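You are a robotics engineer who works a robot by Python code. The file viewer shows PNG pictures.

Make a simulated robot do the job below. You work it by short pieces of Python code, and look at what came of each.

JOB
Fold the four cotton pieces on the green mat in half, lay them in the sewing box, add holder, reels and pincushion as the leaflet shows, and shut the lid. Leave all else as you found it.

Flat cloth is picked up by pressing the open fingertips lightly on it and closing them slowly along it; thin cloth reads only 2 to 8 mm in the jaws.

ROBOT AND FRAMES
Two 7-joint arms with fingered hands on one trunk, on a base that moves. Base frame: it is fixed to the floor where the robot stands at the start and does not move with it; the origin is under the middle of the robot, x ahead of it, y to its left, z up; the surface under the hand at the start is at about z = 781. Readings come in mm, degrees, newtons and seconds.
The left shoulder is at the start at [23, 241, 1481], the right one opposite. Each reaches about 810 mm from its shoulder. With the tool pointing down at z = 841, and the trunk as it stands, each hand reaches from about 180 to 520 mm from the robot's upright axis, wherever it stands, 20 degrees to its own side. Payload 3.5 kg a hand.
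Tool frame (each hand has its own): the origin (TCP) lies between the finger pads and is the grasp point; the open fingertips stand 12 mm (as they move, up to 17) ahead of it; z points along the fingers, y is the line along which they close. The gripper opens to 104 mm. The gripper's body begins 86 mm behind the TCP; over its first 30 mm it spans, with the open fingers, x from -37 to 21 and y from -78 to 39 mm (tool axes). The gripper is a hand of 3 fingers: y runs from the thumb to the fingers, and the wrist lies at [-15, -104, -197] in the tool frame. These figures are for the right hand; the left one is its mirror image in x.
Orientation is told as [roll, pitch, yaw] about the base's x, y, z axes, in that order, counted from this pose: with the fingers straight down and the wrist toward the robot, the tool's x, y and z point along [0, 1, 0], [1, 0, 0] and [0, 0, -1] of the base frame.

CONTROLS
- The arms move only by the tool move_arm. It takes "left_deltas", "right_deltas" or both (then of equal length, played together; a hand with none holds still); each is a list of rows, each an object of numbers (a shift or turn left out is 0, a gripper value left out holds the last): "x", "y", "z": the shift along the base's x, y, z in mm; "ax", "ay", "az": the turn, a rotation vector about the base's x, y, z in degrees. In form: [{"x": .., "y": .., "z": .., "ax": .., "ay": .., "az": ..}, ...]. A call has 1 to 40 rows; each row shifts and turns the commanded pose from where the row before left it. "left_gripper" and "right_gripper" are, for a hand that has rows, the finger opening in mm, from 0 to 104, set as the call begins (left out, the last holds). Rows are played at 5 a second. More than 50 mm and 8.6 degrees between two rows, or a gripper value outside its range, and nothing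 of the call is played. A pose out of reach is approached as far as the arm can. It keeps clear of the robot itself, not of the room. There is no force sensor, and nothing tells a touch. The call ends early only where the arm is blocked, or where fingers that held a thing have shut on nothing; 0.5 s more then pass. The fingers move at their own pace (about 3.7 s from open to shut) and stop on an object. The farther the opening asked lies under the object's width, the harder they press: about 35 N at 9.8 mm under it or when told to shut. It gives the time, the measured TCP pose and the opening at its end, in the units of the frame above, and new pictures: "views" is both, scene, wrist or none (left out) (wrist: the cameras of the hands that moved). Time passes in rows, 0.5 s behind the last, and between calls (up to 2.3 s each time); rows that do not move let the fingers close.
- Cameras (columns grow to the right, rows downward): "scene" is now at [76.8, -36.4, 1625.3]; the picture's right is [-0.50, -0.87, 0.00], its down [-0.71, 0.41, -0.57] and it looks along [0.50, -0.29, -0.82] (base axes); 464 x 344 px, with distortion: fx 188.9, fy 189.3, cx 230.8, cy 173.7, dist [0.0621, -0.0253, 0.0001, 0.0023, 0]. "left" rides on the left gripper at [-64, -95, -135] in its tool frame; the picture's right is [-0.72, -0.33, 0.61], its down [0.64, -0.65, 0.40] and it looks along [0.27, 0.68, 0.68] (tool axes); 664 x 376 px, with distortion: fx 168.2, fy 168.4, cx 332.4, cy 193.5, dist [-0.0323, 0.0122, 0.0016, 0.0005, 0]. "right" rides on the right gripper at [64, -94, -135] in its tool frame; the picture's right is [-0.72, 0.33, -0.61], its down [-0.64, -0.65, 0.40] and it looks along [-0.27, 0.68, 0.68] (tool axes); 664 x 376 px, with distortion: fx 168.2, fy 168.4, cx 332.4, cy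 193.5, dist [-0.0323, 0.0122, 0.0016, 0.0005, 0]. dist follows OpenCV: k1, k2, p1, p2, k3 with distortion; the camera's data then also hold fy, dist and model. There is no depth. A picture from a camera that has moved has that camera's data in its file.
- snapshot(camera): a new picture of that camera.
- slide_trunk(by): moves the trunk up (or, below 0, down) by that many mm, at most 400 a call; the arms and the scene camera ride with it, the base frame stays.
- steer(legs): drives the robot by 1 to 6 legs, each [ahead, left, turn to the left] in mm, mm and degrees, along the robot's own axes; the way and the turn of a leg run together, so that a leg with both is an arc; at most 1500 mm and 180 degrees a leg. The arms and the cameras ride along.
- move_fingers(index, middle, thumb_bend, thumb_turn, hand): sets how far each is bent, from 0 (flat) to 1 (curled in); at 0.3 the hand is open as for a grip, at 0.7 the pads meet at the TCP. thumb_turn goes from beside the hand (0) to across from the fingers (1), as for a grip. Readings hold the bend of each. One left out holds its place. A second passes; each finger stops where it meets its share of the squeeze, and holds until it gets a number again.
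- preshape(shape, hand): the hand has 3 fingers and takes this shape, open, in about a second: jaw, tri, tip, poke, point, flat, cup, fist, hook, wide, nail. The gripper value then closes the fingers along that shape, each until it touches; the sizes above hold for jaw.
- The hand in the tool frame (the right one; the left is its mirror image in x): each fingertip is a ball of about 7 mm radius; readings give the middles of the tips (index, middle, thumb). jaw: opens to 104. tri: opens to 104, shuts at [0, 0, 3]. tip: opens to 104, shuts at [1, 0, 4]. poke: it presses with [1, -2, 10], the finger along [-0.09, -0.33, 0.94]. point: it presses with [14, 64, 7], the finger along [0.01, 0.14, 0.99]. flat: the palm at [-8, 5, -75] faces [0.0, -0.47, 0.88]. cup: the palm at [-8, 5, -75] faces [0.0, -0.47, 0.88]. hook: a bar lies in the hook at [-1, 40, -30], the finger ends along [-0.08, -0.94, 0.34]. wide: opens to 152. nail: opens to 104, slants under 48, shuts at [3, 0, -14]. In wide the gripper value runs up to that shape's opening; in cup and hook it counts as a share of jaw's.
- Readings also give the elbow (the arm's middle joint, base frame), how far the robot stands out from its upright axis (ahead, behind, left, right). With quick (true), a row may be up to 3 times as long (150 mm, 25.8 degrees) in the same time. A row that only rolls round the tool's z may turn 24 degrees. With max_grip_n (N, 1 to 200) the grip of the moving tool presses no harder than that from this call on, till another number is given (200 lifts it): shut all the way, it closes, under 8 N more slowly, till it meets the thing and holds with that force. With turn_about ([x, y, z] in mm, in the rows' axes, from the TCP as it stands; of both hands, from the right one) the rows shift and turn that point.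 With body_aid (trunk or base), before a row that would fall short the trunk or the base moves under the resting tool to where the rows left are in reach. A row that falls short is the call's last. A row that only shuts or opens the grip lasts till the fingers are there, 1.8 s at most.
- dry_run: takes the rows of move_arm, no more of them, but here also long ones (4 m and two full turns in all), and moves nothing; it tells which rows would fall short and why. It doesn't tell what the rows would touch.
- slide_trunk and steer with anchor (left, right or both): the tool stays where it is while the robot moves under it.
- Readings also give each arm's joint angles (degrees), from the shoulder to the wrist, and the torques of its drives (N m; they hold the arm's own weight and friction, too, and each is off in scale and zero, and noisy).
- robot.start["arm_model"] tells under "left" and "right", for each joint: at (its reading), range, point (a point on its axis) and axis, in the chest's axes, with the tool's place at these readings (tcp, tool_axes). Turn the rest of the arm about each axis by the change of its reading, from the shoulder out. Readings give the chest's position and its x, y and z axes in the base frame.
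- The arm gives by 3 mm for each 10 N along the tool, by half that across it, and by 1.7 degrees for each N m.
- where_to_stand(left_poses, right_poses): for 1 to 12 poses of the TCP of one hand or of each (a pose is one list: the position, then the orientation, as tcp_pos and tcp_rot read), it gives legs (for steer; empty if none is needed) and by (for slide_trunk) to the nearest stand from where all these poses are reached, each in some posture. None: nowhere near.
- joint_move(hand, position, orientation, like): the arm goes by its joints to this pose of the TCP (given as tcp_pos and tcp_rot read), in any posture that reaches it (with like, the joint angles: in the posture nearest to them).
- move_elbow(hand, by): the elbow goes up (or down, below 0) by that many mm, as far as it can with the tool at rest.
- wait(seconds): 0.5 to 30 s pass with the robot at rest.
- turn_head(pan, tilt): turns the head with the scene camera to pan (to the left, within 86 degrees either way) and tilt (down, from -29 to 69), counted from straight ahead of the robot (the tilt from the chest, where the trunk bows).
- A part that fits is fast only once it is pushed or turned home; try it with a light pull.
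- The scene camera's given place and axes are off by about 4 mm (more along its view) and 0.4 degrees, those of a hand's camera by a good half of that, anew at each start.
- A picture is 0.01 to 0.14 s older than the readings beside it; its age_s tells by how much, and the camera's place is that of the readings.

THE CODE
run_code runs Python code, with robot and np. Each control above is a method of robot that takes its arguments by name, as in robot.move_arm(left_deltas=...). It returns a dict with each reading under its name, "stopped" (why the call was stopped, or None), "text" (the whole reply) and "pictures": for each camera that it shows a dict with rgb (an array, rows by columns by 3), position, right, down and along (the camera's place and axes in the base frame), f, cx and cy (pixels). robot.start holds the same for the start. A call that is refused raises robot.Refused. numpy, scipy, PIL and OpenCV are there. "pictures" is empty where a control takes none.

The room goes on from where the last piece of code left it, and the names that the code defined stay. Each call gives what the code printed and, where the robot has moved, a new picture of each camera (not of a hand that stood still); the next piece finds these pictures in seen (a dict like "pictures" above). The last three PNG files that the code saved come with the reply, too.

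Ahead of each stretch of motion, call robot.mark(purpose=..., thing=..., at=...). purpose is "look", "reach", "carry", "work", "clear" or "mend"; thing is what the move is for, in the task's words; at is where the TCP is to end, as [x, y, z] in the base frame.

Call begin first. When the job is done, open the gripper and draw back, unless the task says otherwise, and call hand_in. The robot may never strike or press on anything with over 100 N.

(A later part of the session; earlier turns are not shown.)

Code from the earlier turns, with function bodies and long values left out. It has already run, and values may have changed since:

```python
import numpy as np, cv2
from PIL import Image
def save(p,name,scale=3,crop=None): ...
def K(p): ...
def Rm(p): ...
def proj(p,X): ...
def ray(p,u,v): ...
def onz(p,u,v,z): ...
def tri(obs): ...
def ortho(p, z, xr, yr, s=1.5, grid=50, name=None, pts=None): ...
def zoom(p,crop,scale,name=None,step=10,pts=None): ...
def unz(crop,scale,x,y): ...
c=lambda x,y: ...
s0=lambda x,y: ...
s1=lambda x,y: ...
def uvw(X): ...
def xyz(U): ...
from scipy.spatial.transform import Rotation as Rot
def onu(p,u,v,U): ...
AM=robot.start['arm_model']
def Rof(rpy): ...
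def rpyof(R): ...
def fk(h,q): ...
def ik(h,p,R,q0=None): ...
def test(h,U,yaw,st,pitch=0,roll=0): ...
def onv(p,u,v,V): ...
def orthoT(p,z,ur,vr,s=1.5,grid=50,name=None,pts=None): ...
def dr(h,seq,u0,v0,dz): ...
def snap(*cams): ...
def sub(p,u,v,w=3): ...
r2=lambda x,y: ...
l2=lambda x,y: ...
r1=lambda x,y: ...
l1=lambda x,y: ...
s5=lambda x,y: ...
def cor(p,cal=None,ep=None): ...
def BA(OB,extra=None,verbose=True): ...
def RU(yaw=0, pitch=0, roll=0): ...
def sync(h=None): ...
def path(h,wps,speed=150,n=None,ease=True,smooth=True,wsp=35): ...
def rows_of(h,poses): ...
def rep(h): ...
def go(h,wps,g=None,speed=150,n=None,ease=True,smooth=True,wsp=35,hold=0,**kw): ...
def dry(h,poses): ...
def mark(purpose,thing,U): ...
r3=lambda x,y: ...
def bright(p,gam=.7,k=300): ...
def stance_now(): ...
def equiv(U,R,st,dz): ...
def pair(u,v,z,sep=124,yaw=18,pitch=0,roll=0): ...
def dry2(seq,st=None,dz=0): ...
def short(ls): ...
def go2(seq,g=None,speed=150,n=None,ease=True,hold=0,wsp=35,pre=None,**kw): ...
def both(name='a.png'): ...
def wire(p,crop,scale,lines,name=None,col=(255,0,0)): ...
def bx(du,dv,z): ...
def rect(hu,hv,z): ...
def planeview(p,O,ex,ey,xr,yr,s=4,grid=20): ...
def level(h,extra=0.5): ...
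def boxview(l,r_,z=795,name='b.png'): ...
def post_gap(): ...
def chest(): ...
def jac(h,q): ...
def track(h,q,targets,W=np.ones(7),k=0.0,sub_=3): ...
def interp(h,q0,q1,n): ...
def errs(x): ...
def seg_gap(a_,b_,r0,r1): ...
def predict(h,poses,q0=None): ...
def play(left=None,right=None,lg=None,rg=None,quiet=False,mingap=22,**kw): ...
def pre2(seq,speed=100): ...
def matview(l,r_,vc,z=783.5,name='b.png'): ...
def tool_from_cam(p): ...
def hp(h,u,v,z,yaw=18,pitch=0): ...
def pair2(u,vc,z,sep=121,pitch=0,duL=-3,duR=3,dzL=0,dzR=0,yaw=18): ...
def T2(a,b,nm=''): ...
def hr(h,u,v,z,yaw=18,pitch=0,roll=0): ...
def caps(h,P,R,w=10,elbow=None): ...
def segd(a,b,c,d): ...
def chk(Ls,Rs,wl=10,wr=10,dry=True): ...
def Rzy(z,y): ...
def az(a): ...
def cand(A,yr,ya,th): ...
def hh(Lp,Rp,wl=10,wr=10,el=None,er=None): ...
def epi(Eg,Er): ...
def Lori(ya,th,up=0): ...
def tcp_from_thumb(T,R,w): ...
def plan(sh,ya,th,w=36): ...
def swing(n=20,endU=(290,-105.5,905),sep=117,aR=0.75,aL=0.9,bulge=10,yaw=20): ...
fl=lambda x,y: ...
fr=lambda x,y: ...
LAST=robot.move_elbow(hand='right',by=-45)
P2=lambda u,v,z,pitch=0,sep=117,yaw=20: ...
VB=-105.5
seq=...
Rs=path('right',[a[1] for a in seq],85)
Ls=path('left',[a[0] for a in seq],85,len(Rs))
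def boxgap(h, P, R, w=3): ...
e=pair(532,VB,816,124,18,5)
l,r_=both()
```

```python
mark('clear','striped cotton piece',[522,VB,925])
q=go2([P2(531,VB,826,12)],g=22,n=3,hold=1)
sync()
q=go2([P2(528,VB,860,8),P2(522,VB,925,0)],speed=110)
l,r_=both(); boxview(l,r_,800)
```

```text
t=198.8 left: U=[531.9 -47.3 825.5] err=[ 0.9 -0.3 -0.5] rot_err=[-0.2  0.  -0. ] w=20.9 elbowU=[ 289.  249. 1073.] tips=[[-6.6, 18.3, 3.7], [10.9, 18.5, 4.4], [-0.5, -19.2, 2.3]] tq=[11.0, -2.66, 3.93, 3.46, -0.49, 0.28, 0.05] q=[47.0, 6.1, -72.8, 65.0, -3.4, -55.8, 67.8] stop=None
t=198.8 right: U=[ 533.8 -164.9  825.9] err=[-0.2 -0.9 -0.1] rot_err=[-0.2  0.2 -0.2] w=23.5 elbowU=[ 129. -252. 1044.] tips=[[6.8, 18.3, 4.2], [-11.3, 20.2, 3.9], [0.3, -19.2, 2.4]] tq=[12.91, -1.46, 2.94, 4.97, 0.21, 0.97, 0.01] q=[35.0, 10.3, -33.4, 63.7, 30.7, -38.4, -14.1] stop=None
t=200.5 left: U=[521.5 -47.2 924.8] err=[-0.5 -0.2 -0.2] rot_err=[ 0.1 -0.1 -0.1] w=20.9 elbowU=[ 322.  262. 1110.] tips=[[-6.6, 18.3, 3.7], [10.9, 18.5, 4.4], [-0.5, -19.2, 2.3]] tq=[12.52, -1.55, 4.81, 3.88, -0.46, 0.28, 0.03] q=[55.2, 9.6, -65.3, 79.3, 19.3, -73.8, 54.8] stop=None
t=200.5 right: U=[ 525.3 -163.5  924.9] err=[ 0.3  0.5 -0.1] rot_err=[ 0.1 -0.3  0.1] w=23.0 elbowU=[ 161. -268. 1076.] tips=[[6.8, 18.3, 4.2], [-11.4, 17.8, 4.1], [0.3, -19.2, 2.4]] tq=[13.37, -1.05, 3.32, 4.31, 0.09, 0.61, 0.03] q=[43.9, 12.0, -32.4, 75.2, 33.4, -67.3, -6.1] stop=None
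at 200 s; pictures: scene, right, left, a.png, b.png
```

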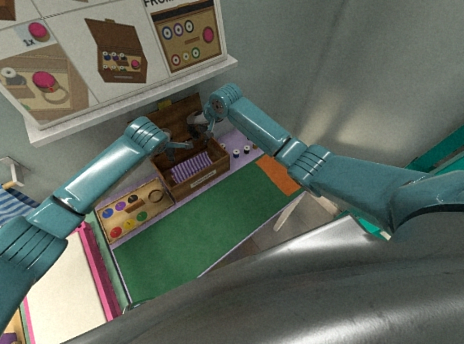

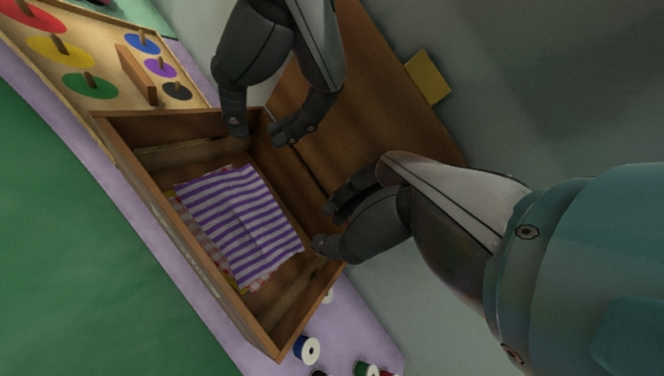

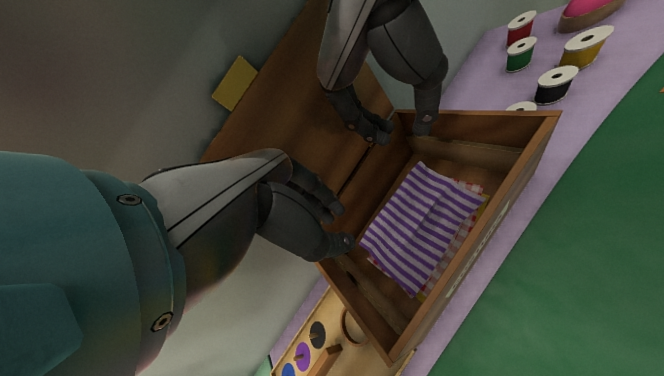

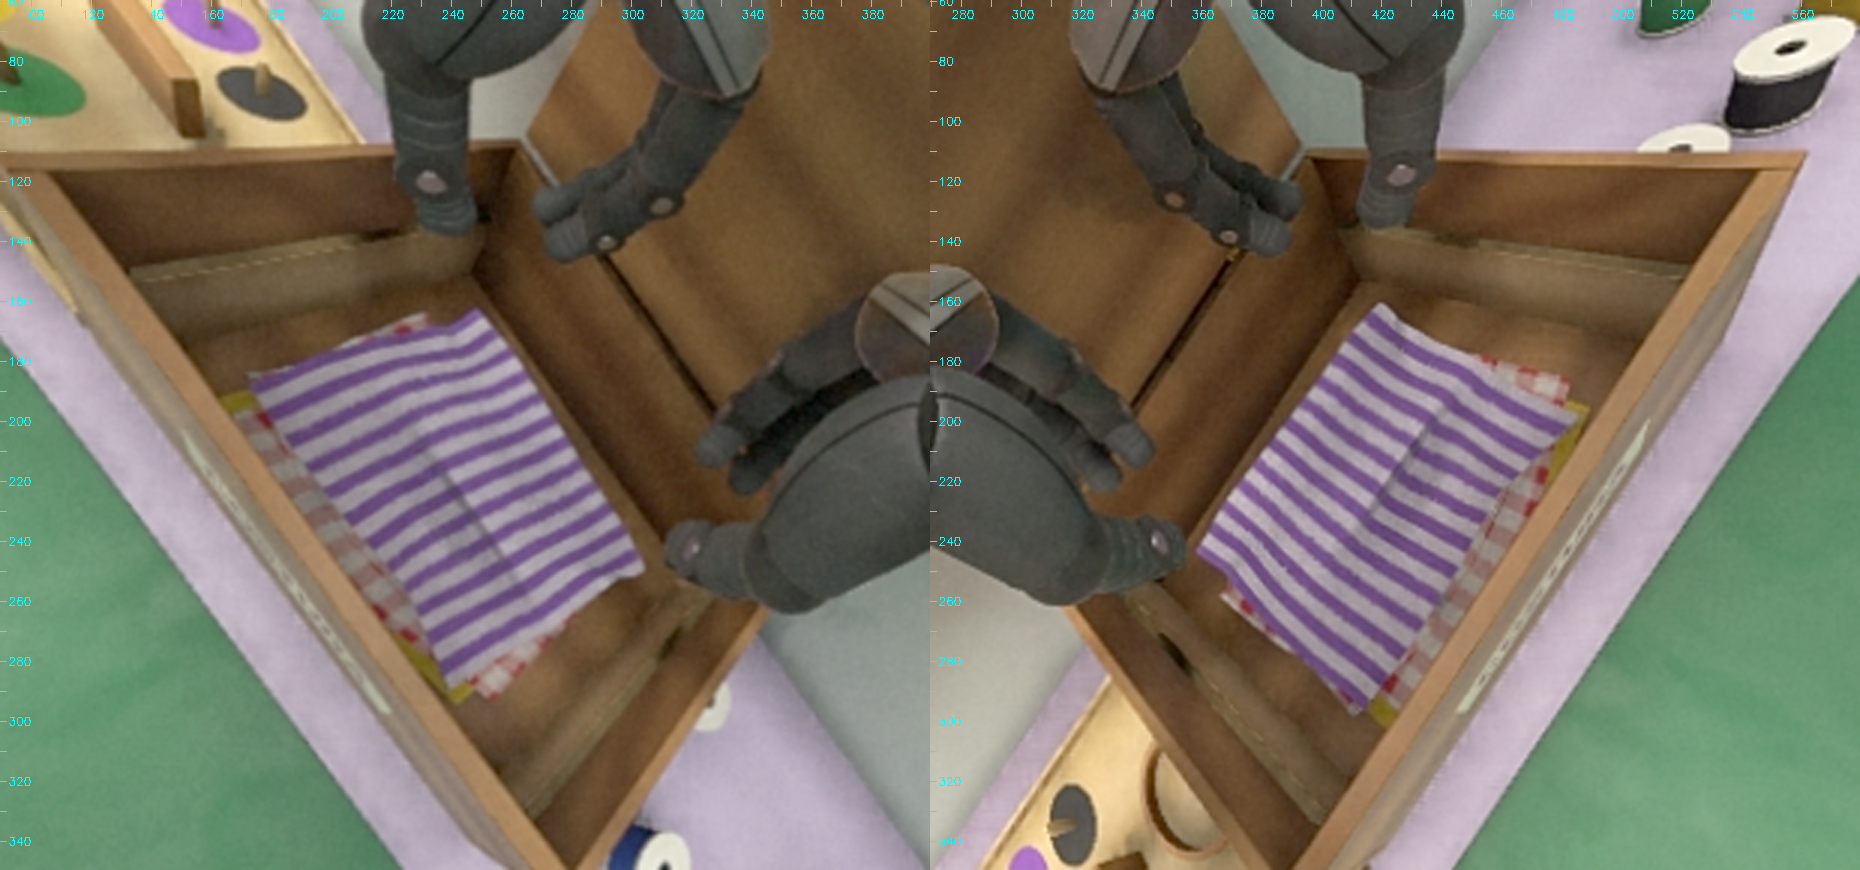

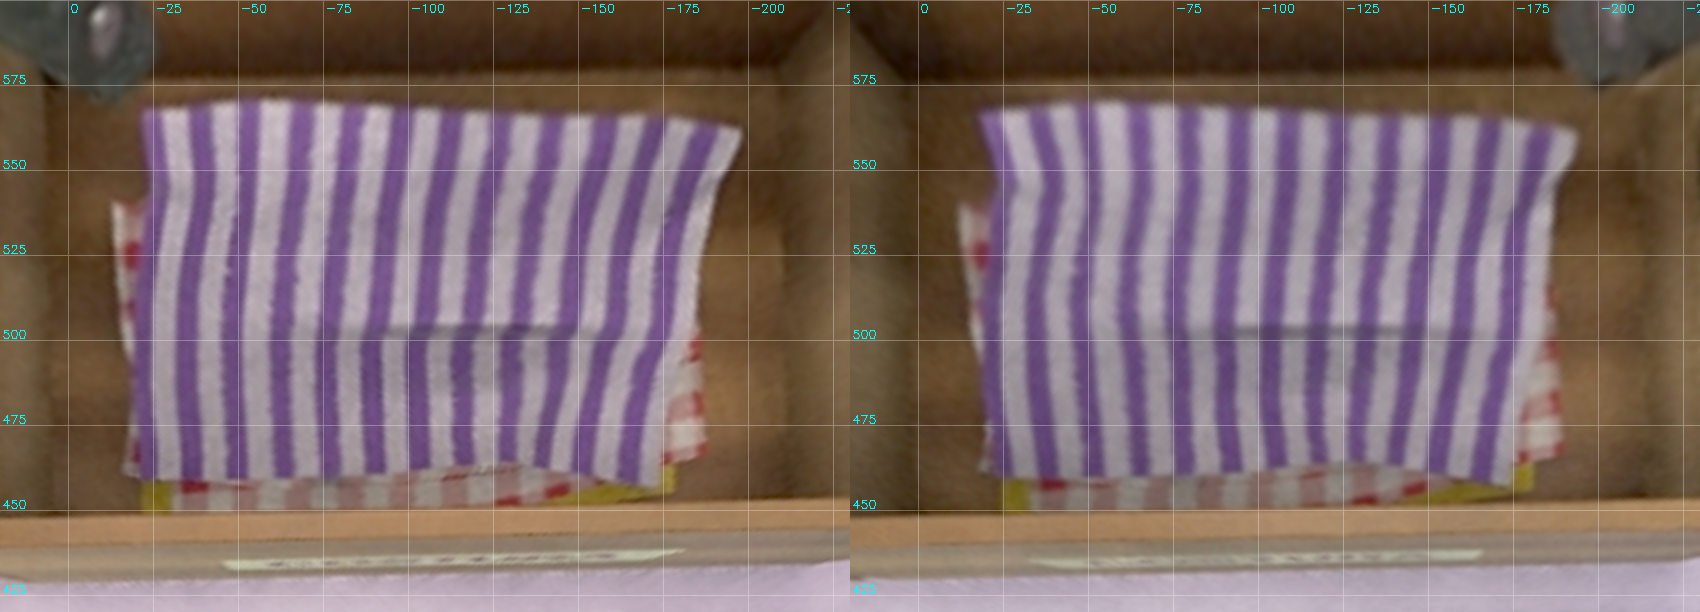

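```python
for h in ('left','right'): print(h,[j['range'] for j in AM[h]['joints']] if 'joints' in AM[h] else AM[h].keys())
Rw=[hr('right',455,-175,925,14),hr('right',370,-290,880,0),hr('right',312,-357,815,-8,-1)]
Rs=path('right',Rw,170); o=predict('right',Rs); print([round(z[0]) for z in o],o[-1][1].round(),o[-1][2].round())
```

```text
left dict_keys(['at', 'range', 'point', 'axis', 'slides', 'tcp', 'tool_axes'])
right dict_keys(['at', 'range', 'point', 'axis', 'slides', 'tcp', 'tool_axes'])
[132, 121, 100, 80, 58, 37, 21, 12, 7, 4, 4, 3, 2] [ -68. -349. 1045.] [ -1.  38. -10. 102.  28. -53.  12.]
at 200 s; pictures: none, as the robot has not moved
```

```python
print(np.array(AM['right']['range']).tolist())
def elbowU(h,q):
    c0,Rc=chest(); return uvw(c0+Rc@fk(h,q)[2][3])
def tuck(h,q,by):
    q=np.array(q,float); P0,R0,_,_=jac(h,q); z0=elbowU(h,q)[2]
    for it in range(400):
        P,R,J,_=jac(h,q); nvec=np.linalg.svd(J)[2][-1]
        dz=elbowU(h,q+nvec*.1)[2]-elbowU(h,q)[2]; err=z0+by-elbowU(h,q)[2]
        if abs(err)<.3 or abs(dz)<1e-3: break
        q=q+nvec*np.sign(dz*err)*.3; q=track(h,q,[(P0,R0)],sub_=1)[0]
    return q
q0=np.array(LAST['right_joint angles'])
for by in (0,-15,-25,-35):
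  q1=tuck('right',q0,by)
  for yw in (-8,-20):
    Rw=[hr('right',455,-175,925,14),hr('right',370,-290,880,yw/2),hr('right',312,-359,815,yw,-1),hr('right',312,-359,793,yw,-1)]
    Rs=path('right',Rw,170); o=predict('right',Rs,q1); print(by,yw,elbowU('right',q1).round(),q1.round(),min(round(z[0]) for z in o),o[-1][1].round(),o[-1][2].round())
```

```text
[[-66.0, 170.0], [-23.0, 147.0], [-147.0, 147.0], [2.0, 144.0], [-164.0, 164.0], [-115.0, 115.0], [-172.0, 172.0]]
0 -8 [ 160. -268. 1076.] [ 44.  12. -32.  75.  33. -67.  -6.] -2 [ -65. -344. 1042.] [ -1.  36. -12.  97.  28. -49.  11.]
0 -20 [ 160. -268. 1076.] [ 44.  12. -32.  75.  33. -67.  -6.] 16 [ -65. -323. 1028.] [ -1.  32. -10. 100.  15. -54.  25.]
-15 -8 [ 158. -232. 1061.] [ 40.   4. -20.  75.  25. -72. -15.] 49 [ -59. -283. 1008.] [ -2.  22.   3.  97.  26. -56.  -7.]
-15 -20 [ 158. -232. 1061.] [ 40.   4. -20.  75.  25. -72. -15.] 69 [ -57. -260. 1000.] [ -2.  17.   4. 100.  13. -58.   7.]
-25 -8 [ 160. -191. 1056.] [ 38.  -5.  -7.  75.  16. -75. -24.] 92 [ -35. -224.  991.] [  1.   8.  16.  97.  22. -62. -23.]
-25 -20 [ 160. -191. 1056.] [ 38.  -5.  -7.  75.  16. -75. -24.] 113 [ -32. -200.  988.] [  0.   4.  16. 100.  10. -61. -10.]
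-35 -8 [ 160. -191. 1056.] [ 38.  -5.  -7.  75.  16. -75. -24.] 92 [ -35. -224.  991.] [  1.   8.  16.  97.  22. -62. -23.]
-35 -20 [ 160. -191. 1056.] [ 38.  -5.  -7.  75.  16. -75. -24.] 113 [ -32. -200.  988.] [  0.   4.  16. 100.  10. -61. -10.]
at 200 s; pictures: none, as the robot has not moved
```

```python
mark('reach','orange cotton piece',[312,-359,793.2])
LAST=robot.move_elbow(hand='right',by=-18); print(LAST['stopped'],uvw(LAST['right_elbow']).round(),LAST['right_joint angles'])
Rw=[hr('right',455,-178,922,14),hr('right',385,-265,885,0)]
Lw=[hr('left',450,-25,922,19),hr('left',375,40,885,18)]
Rs=path('right',Rw,170); Ls=path('left',Lw,170,len(Rs)); chk(Ls,Rs,50,64)
q=play(left=Ls,right=Rs,lg=50,rg=64); print(post_gap())
Rw=[hr('right',335,-335,840,-7,-1),hr('right',312,-359,812,-10,-1)]
Rs=path('right',Rw,130); o=predict('right',Rs); print([round(z[0]) for z in o],o[-1][1].round(),o[-1][2].round())
r_=snap('right'); orthoT(cor(r_),783,(170,440),(-530,-290),3,25,'a.png');
```

```text
None [ 158. -234. 1062.] [40.3, 4.6, -20.5, 75.1, 25.6, -71.6, -14.4]
n 7 hh (17, 'cam', 'cam') [17, 24, 39, 63, 100, 145, 165]
post 82 elbows [ 266.  365. 1060.] [  12. -271. 1006.] q [ 38.  27. -72. 116.   5. -87.  71.] [ 12.  17.  -8. 107.  19. -74.   0.]
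['every row is in reach']
t=203.0 left: U=[374.2  40.2 885. ] err=[-0.8  0.2  0. ] rot_err=[ 0.1 -0.1 -0.2] w=48.1 elbowU=[ 264.  365. 1058.] tips=[[-6.9, 32.5, 4.7], [11.1, 31.8, 4.3], [0.3, -33.7, 3.2]] tq=[7.61, -0.75, 4.0, 3.64, -0.46, 0.14, -0.02] q=[37.1, 26.9, -72.1, 116.6, 4.9, -87.2, 70.3] stop=None
t=203.0 right: U=[ 385.4 -264.4  884.5] err=[ 0.4  0.6 -0.5] rot_err=[ 0.3 -0.4  0.4] w=62.8 elbowU=[   7. -301. 1018.] tips=[[6.0, 38.4, 3.9], [-10.5, 38.2, 3.7], [0.4, -40.1, 2.6]] tq=[7.68, 2.77, 2.91, 4.47, -0.07, 0.56, 0.04] q=[12.6, 23.7, -14.0, 107.2, 22.6, -71.1, 6.5] stop=None
44
[50, 44, 40, 35, 30, 29, 28] [ -67. -316. 1025.] [ -2.  30.  -3. 101.  25. -56.   6.]
at 203 s; pictures: scene, right, left, a.png
```

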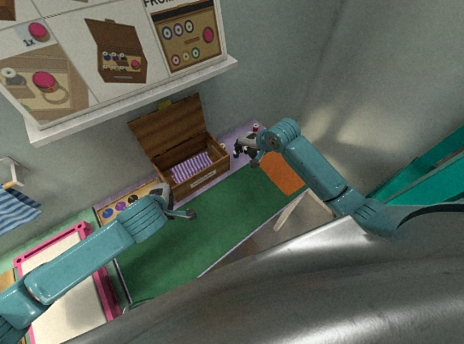

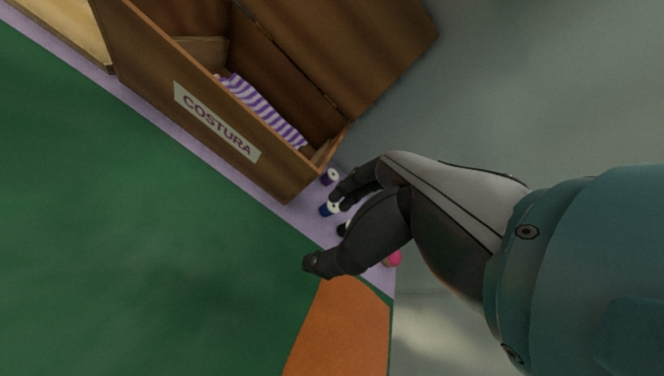

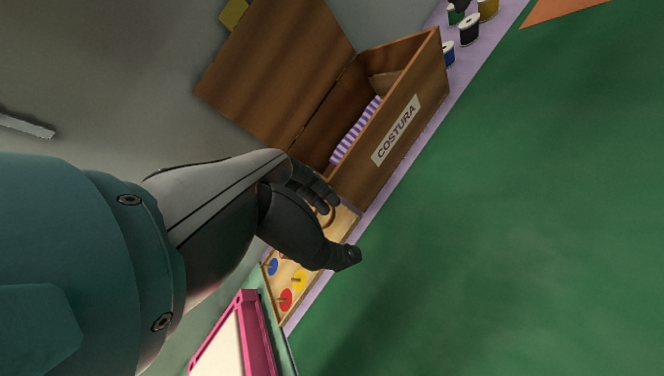

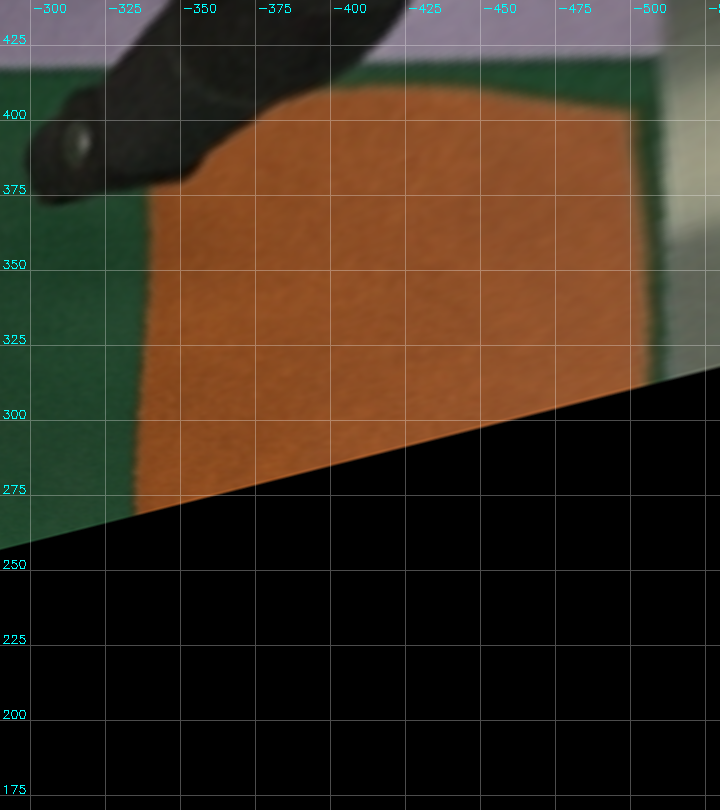

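```python
LAST=robot.move_elbow(hand='right',by=-16); print(LAST['stopped'],uvw(LAST['right_elbow']).round(),LAST['right_joint angles'],post_gap())
Rw=[hr('right',335,-332,838,-8,-1),hr('right',311,-358,806,-12,-1)]
Rs=path('right',Rw,120); o=predict('right',Rs); print([round(z[0]) for z in o],o[-1][1].round(),o[-1][2].round())
q=play(right=Rs,mingap=45); print(post_gap(),level('right'))
r_=snap('right'); orthoT(cor(r_),783,(170,440),(-530,-290),3,25,'a.png');
```

```text
None [  11. -264. 1004.] [11.1, 15.6, -6.8, 107.2, 19.3, -74.3, -2.1] 81
[88, 82, 76, 70, 66, 64, 63, 63] [ -59. -273. 1005.] [ -2.  20.   5. 101.  21. -60.  -3.]
t=205.7 right: U=[ 310.8 -357.5  804.9] err=[-0.2  0.5 -1.1] rot_err=[ 0.3 -0.2  0.3] w=62.8 elbowU=[ -60. -271. 1003.] tips=[[6.0, 38.4, 3.9], [-10.5, 38.2, 3.7], [0.4, -40.1, 2.6]] tq=[4.62, 3.56, 2.56, 5.08, 0.0, 0.57, 0.06] q=[-2.5, 19.3, 5.1, 101.0, 22.0, -59.5, -3.5] stop=None
58 (np.float64(1.449970509870738), np.float64(793.8146927390526))
at 206 s; pictures: scene, right, a.png
```

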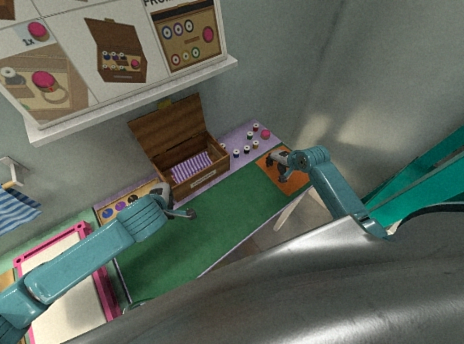

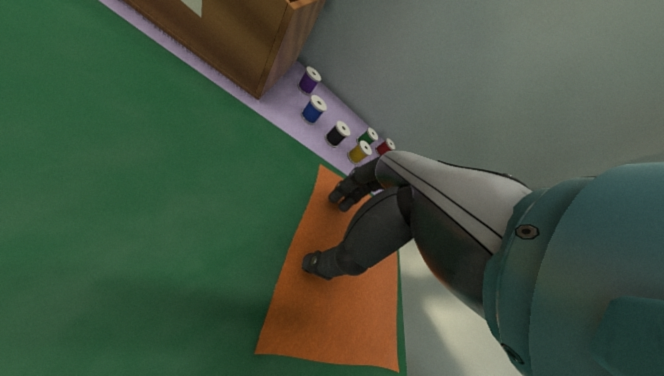

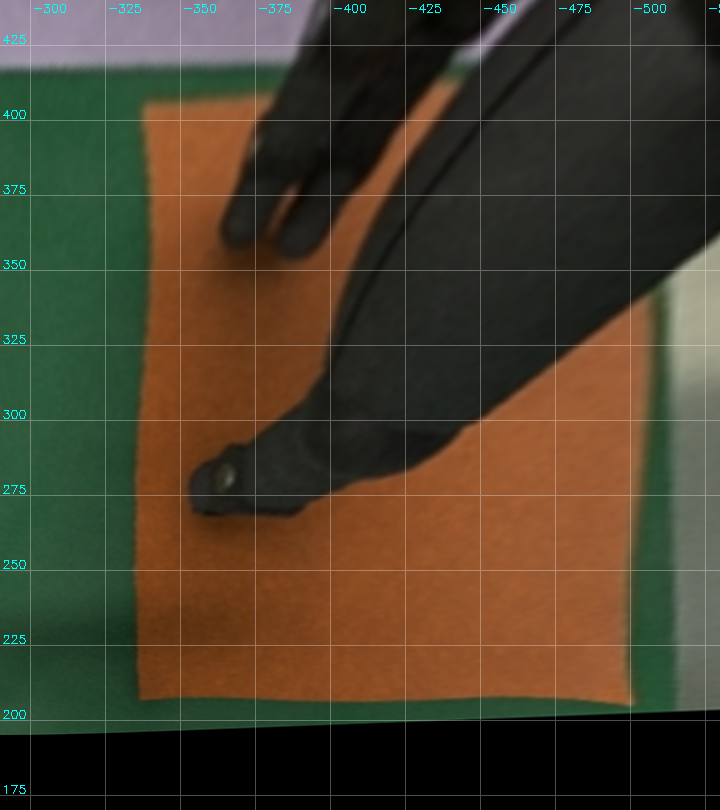

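```python
q=go('right',[hr('right',310,-357,793.1,-12,-1)],n=3,hold=1)
r0=snap('right')
q=go('right',[hr('right',310,-357,792.9,-12,-1)],n=1,hold=6,g=24,max_grip_n=7)
r_=snap('right')
A_=orthoT(cor(r0),783,(185,430),(-450,-310),3.6,25); B_=orthoT(cor(r_),783,(185,430),(-450,-310),3.6,25)
Image.fromarray(np.hstack([A_,B_])).save('b.png'); zoom(bright(r_),(235,150,420,376),4,'a.png');
```

```text
t=206.6 right: U=[ 311.3 -356.4  794.3] err=[1.3 0.6 1.2] rot_err=[ 0.1 -0.5  0.3] w=62.7 elbowU=[ -60. -268. 1002.] tips=[[6.0, 38.4, 3.9], [-10.5, 38.2, 3.7], [0.4, -40.1, 2.6]] tq=[2.97, 3.15, 1.91, 3.2, 0.14, 0.14, 0.0] q=[-2.5, 18.8, 4.7, 99.0, 21.6, -57.0, -4.0] stop=None
t=209.0 right: U=[ 311.1 -356.1  793.7] err=[1.1 0.9 0.8] rot_err=[ 0.1 -0.4  0.3] w=19.9 elbowU=[ -59. -268. 1002.] tips=[[5.0, 16.7, 2.9], [-11.0, 15.7, 2.6], [0.5, -14.9, 2.2]] tq=[2.78, 3.98, 2.18, 3.61, 0.06, 0.01, 0.0] q=[-2.5, 18.8, 4.6, 98.9, 21.7, -57.0, -4.1] stop=None
at 209 s; pictures: scene, right, b.png, a.png
```

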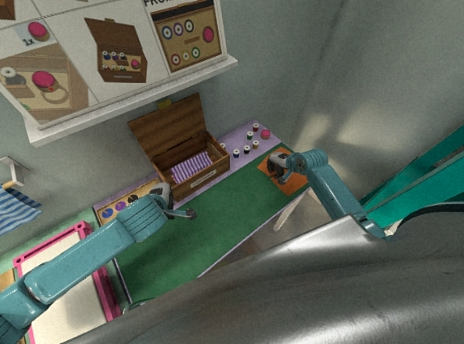

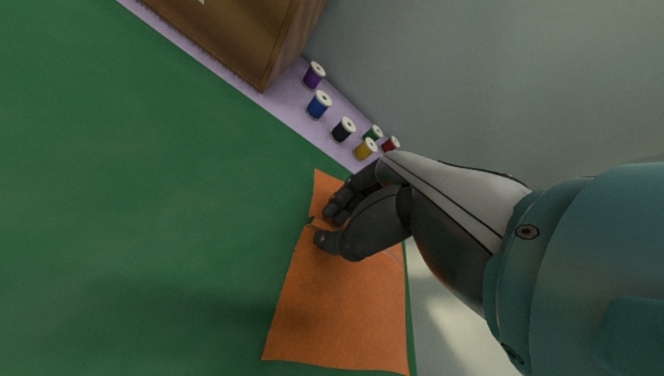

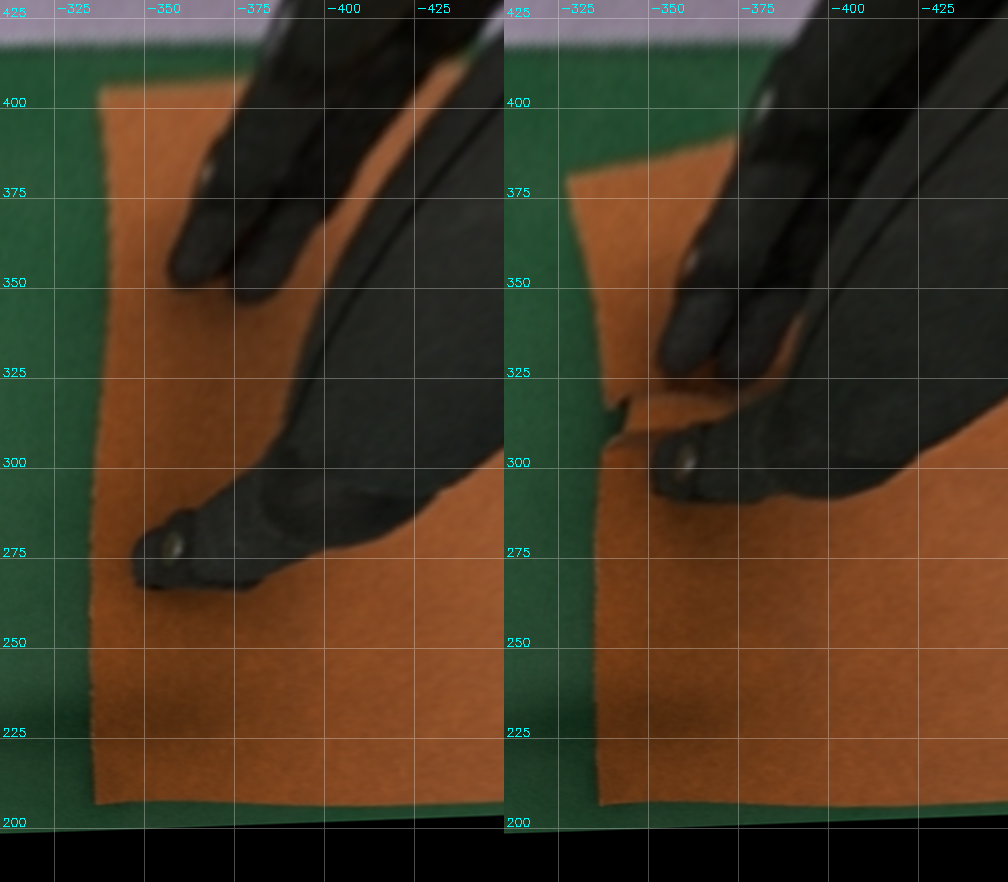

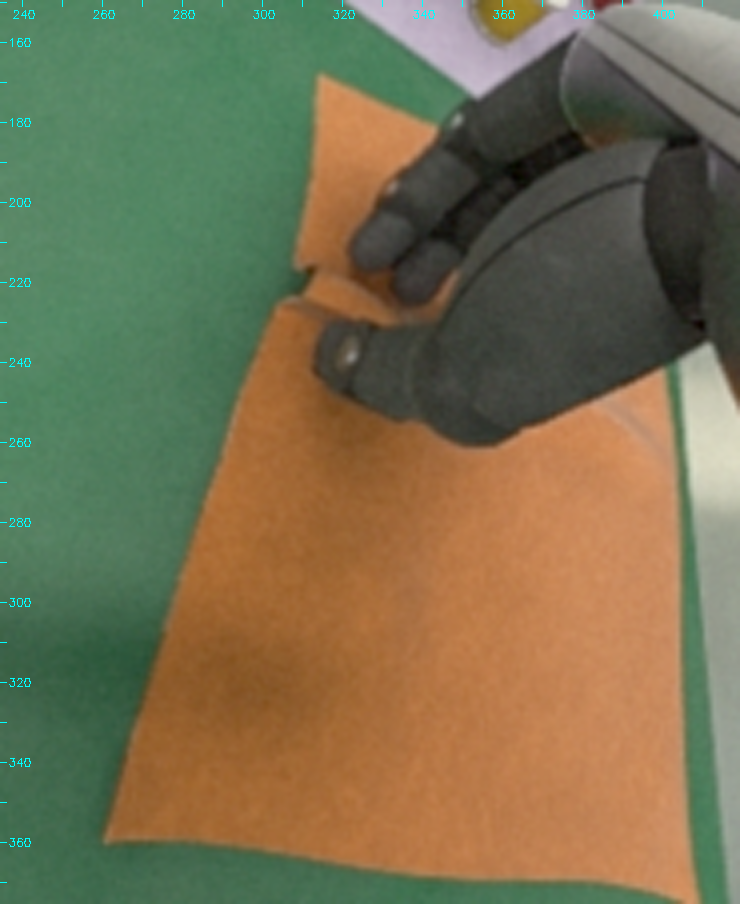

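```python
yv=az(-12)
c0_=np.array([310,-357,0.])
a_=c0_-13*yv
q=go('right',[hr('right',a_[0],a_[1],793.0,-12,-1)],n=3,hold=1,g=44,ease=False)
b_=c0_-6*yv
q=go('right',[hr('right',a_[0],a_[1],792.9,-12,1.0)],n=1)
q=go('right',[hr('right',b_[0],b_[1],792.9,-12,1.2)],n=3,hold=2,g=22,ease=False)
r_=snap('right')
B_=orthoT(cor(r_),783,(185,430),(-450,-310),3.6,25,'b.png'); zoom(bright(r_),(235,150,420,376),4,'a.png');
```

```text
t=210.5 right: U=[ 297.6 -353.6  793.9] err=[0.3 0.7 0.9] rot_err=[ 0.1 -0.4  0.3] w=45.6 elbowU=[ -73. -266. 1003.] tips=[[5.1, 29.3, 2.7], [-11.1, 30.2, 3.5], [-0.2, -30.0, 2.1]] tq=[3.88, 3.94, 1.89, 3.71, 0.04, 0.35, 0.05] q=[-5.2, 19.0, 5.4, 101.4, 22.0, -56.9, -3.9] stop=None
t=211.3 right: U=[ 296.5 -353.4  794.2] err=[-0.8  0.9  1.3] rot_err=[0.1 0.2 0.4] w=39.6 elbowU=[ -78. -266. 1004.] tips=[[6.0, 26.6, 3.5], [-11.2, 28.1, 3.6], [0.0, -25.0, 2.6]] tq=[4.38, 3.35, 2.1, 3.63, -0.2, 1.0, -0.01] q=[-6.3, 19.0, 5.8, 101.7, 22.7, -55.0, -4.3] stop=None
t=212.8 right: U=[ 303.2 -354.4  793.5] err=[-0.9  1.4  0.6] rot_err=[0.1 0.2 0.4] w=25.4 elbowU=[ -72. -267. 1003.] tips=[[5.4, 17.4, 3.5], [-11.4, 19.1, 3.0], [-0.6, -15.1, 1.2]] tq=[3.89, 3.3, 2.31, 4.01, 0.03, 0.85, 0.02] q=[-5.1, 18.9, 5.4, 100.6, 22.5, -54.8, -4.4] stop=None
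at 213 s; pictures: scene, right, b.png, a.png
```

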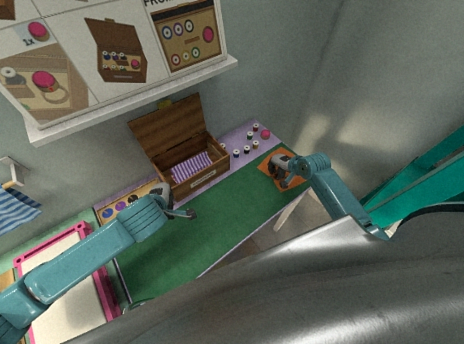

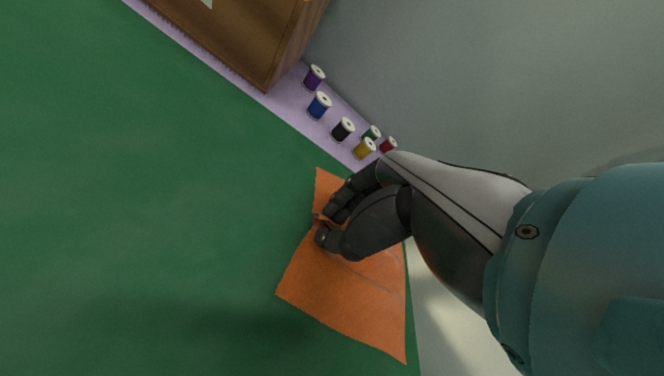

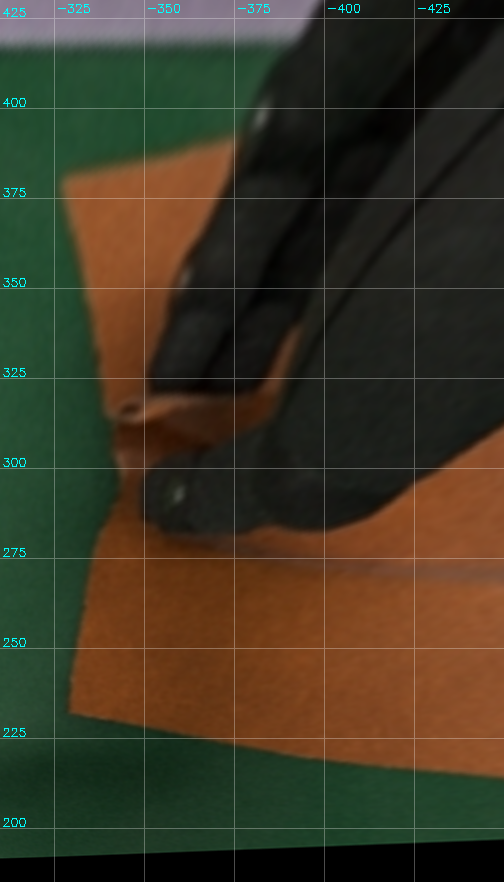

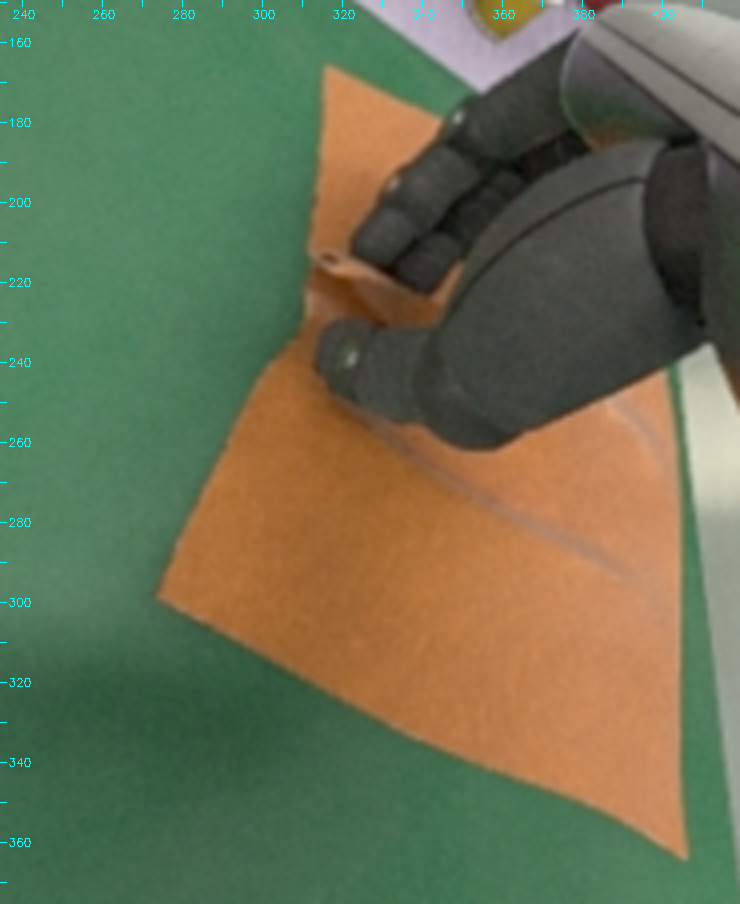

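```python
q=go('right',[hr('right',304,-355.5,793.3,-12,0.3)],n=1,hold=9,g=0,max_grip_n=7)
mark('carry','orange cotton piece, to the middle of the mat',[304,-65,818])
q=go('right',[hr('right',304,-350,815,-11,0)],n=4)
r_=snap('right')
B_=orthoT(cor(r_),783,(185,430),(-510,-300),3.6,25,'b.png'); zoom(bright(r_),(235,150,420,376),4,'a.png');
```

```text
t=215.4 right: U=[ 304.6 -355.2  792.9] err=[ 0.6  0.3 -0.4] rot_err=[-0.  -0.2  0.3] w=15.0 elbowU=[ -70. -266. 1003.] tips=[[5.6, 10.2, 1.9], [-11.5, 13.1, 3.3], [0.8, -5.0, -0.3]] tq=[4.15, 4.12, 2.42, 4.72, 0.09, 0.47, 0.05] q=[-4.6, 18.9, 5.2, 100.2, 22.1, -55.3, -4.2] stop=None
t=216.5 right: U=[ 303.9 -349.3  814.4] err=[-0.1  0.7 -0.6] rot_err=[ 0.2 -0.   0.3] w=14.8 elbowU=[ -71. -271. 1004.] tips=[[5.6, 10.2, 1.9], [-11.5, 13.1, 3.3], [0.8, -5.0, -0.3]] tq=[4.78, 4.39, 2.31, 4.77, 0.2, 0.47, 0.0] q=[-4.8, 19.7, 5.3, 104.9, 22.5, -60.0, -3.1] stop=None
at 217 s; pictures: scene, right, b.png, a.png
```

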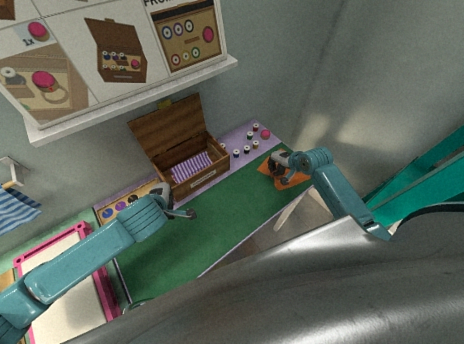

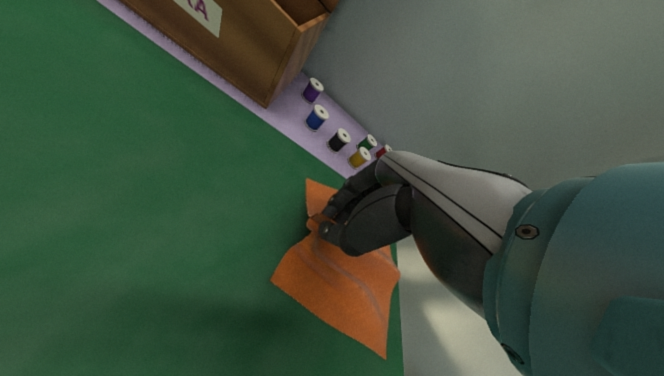

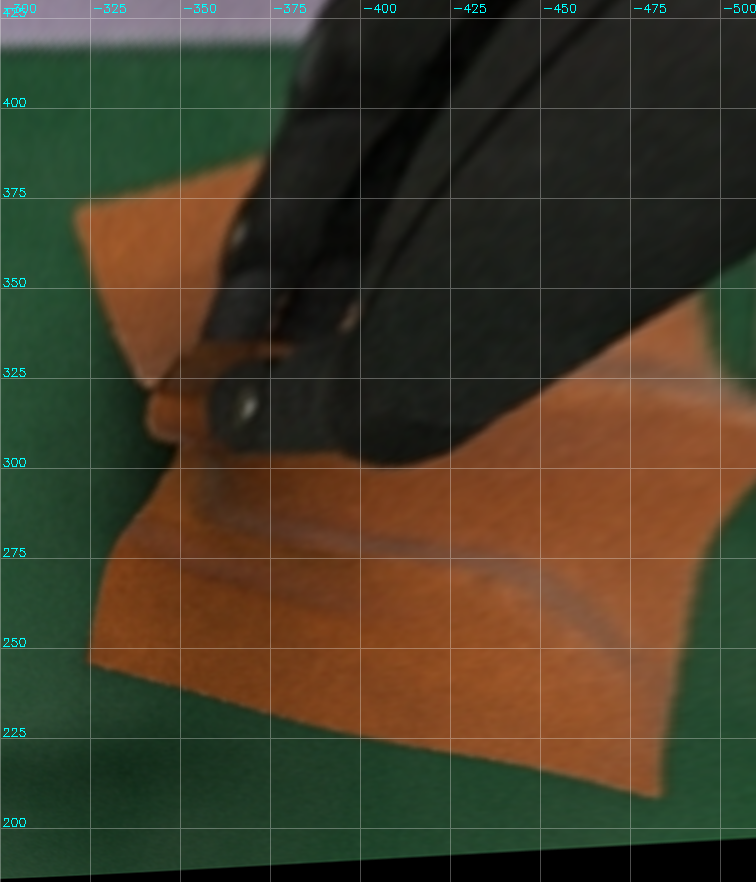

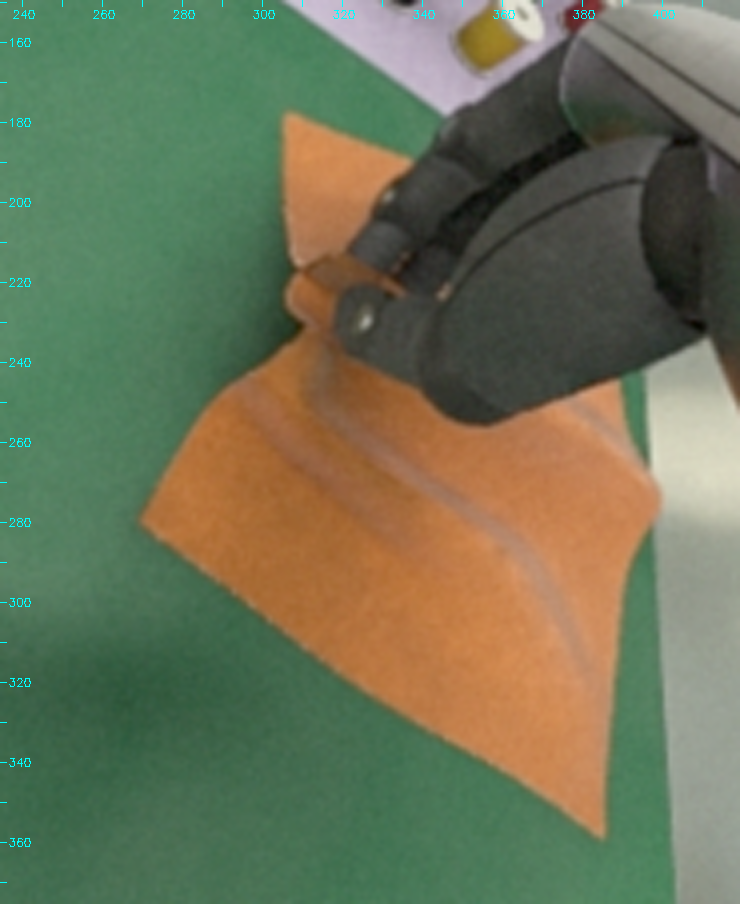

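```python
Rw=[hr('right',304,-200,814,-3,0),hr('right',303,-70,814,4,0)]
Lw=[hr('left',315,70,850,18,0)]
Rs=path('right',Rw,110); Ls=path('left',Lw,110,len(Rs)); chk(Ls,Rs,50,15)
q=play(left=Ls,right=Rs,mingap=40)
l,r_=both(); matview(l,r_,-125)
```

```text
n 16 hh (16, 'cam', 'cam') [240, 232, 218, 200, 181, 163, 145, 127, 110, 92, 74, 57, 40, 26, 19, 16]
post 68 elbows [ 229.  396. 1044.] [ -77. -128.  992.] q [ 29.  31. -78. 122.  -5. -87.  76.] [-11.  -4. -23. 113. -11. -63.   3.]
['every row is in reach']
t=220.1 left: U=[314.4  70.2 850.6] err=[-0.6  0.2  0.6] rot_err=[ 0.2 -0.2 -0.2] w=48.1 elbowU=[ 231.  396. 1047.] tips=[[-6.9, 32.5, 4.7], [11.1, 31.8, 4.3], [0.3, -33.7, 3.2]] tq=[5.43, 0.58, 3.22, 4.58, -0.59, 0.11, 0.04] q=[29.4, 31.6, -78.5, 122.3, -4.9, -86.7, 76.5] stop=None
t=220.1 right: U=[303.2 -69.9 813.8] err=[ 0.2  0.1 -0.2] rot_err=[ 0.1 -0.3  0.1] w=14.8 elbowU=[ -51. -215.  990.] tips=[[5.6, 10.2, 1.9], [-11.5, 13.1, 3.3], [0.8, -5.0, -0.3]] tq=[3.11, -1.61, 1.36, 5.51, -0.05, 0.62, 0.0] q=[-2.0, 12.0, -37.9, 112.3, -8.8, -65.6, 24.3] stop=None
at 220 s; pictures: scene, right, left, a.png, b.png
```

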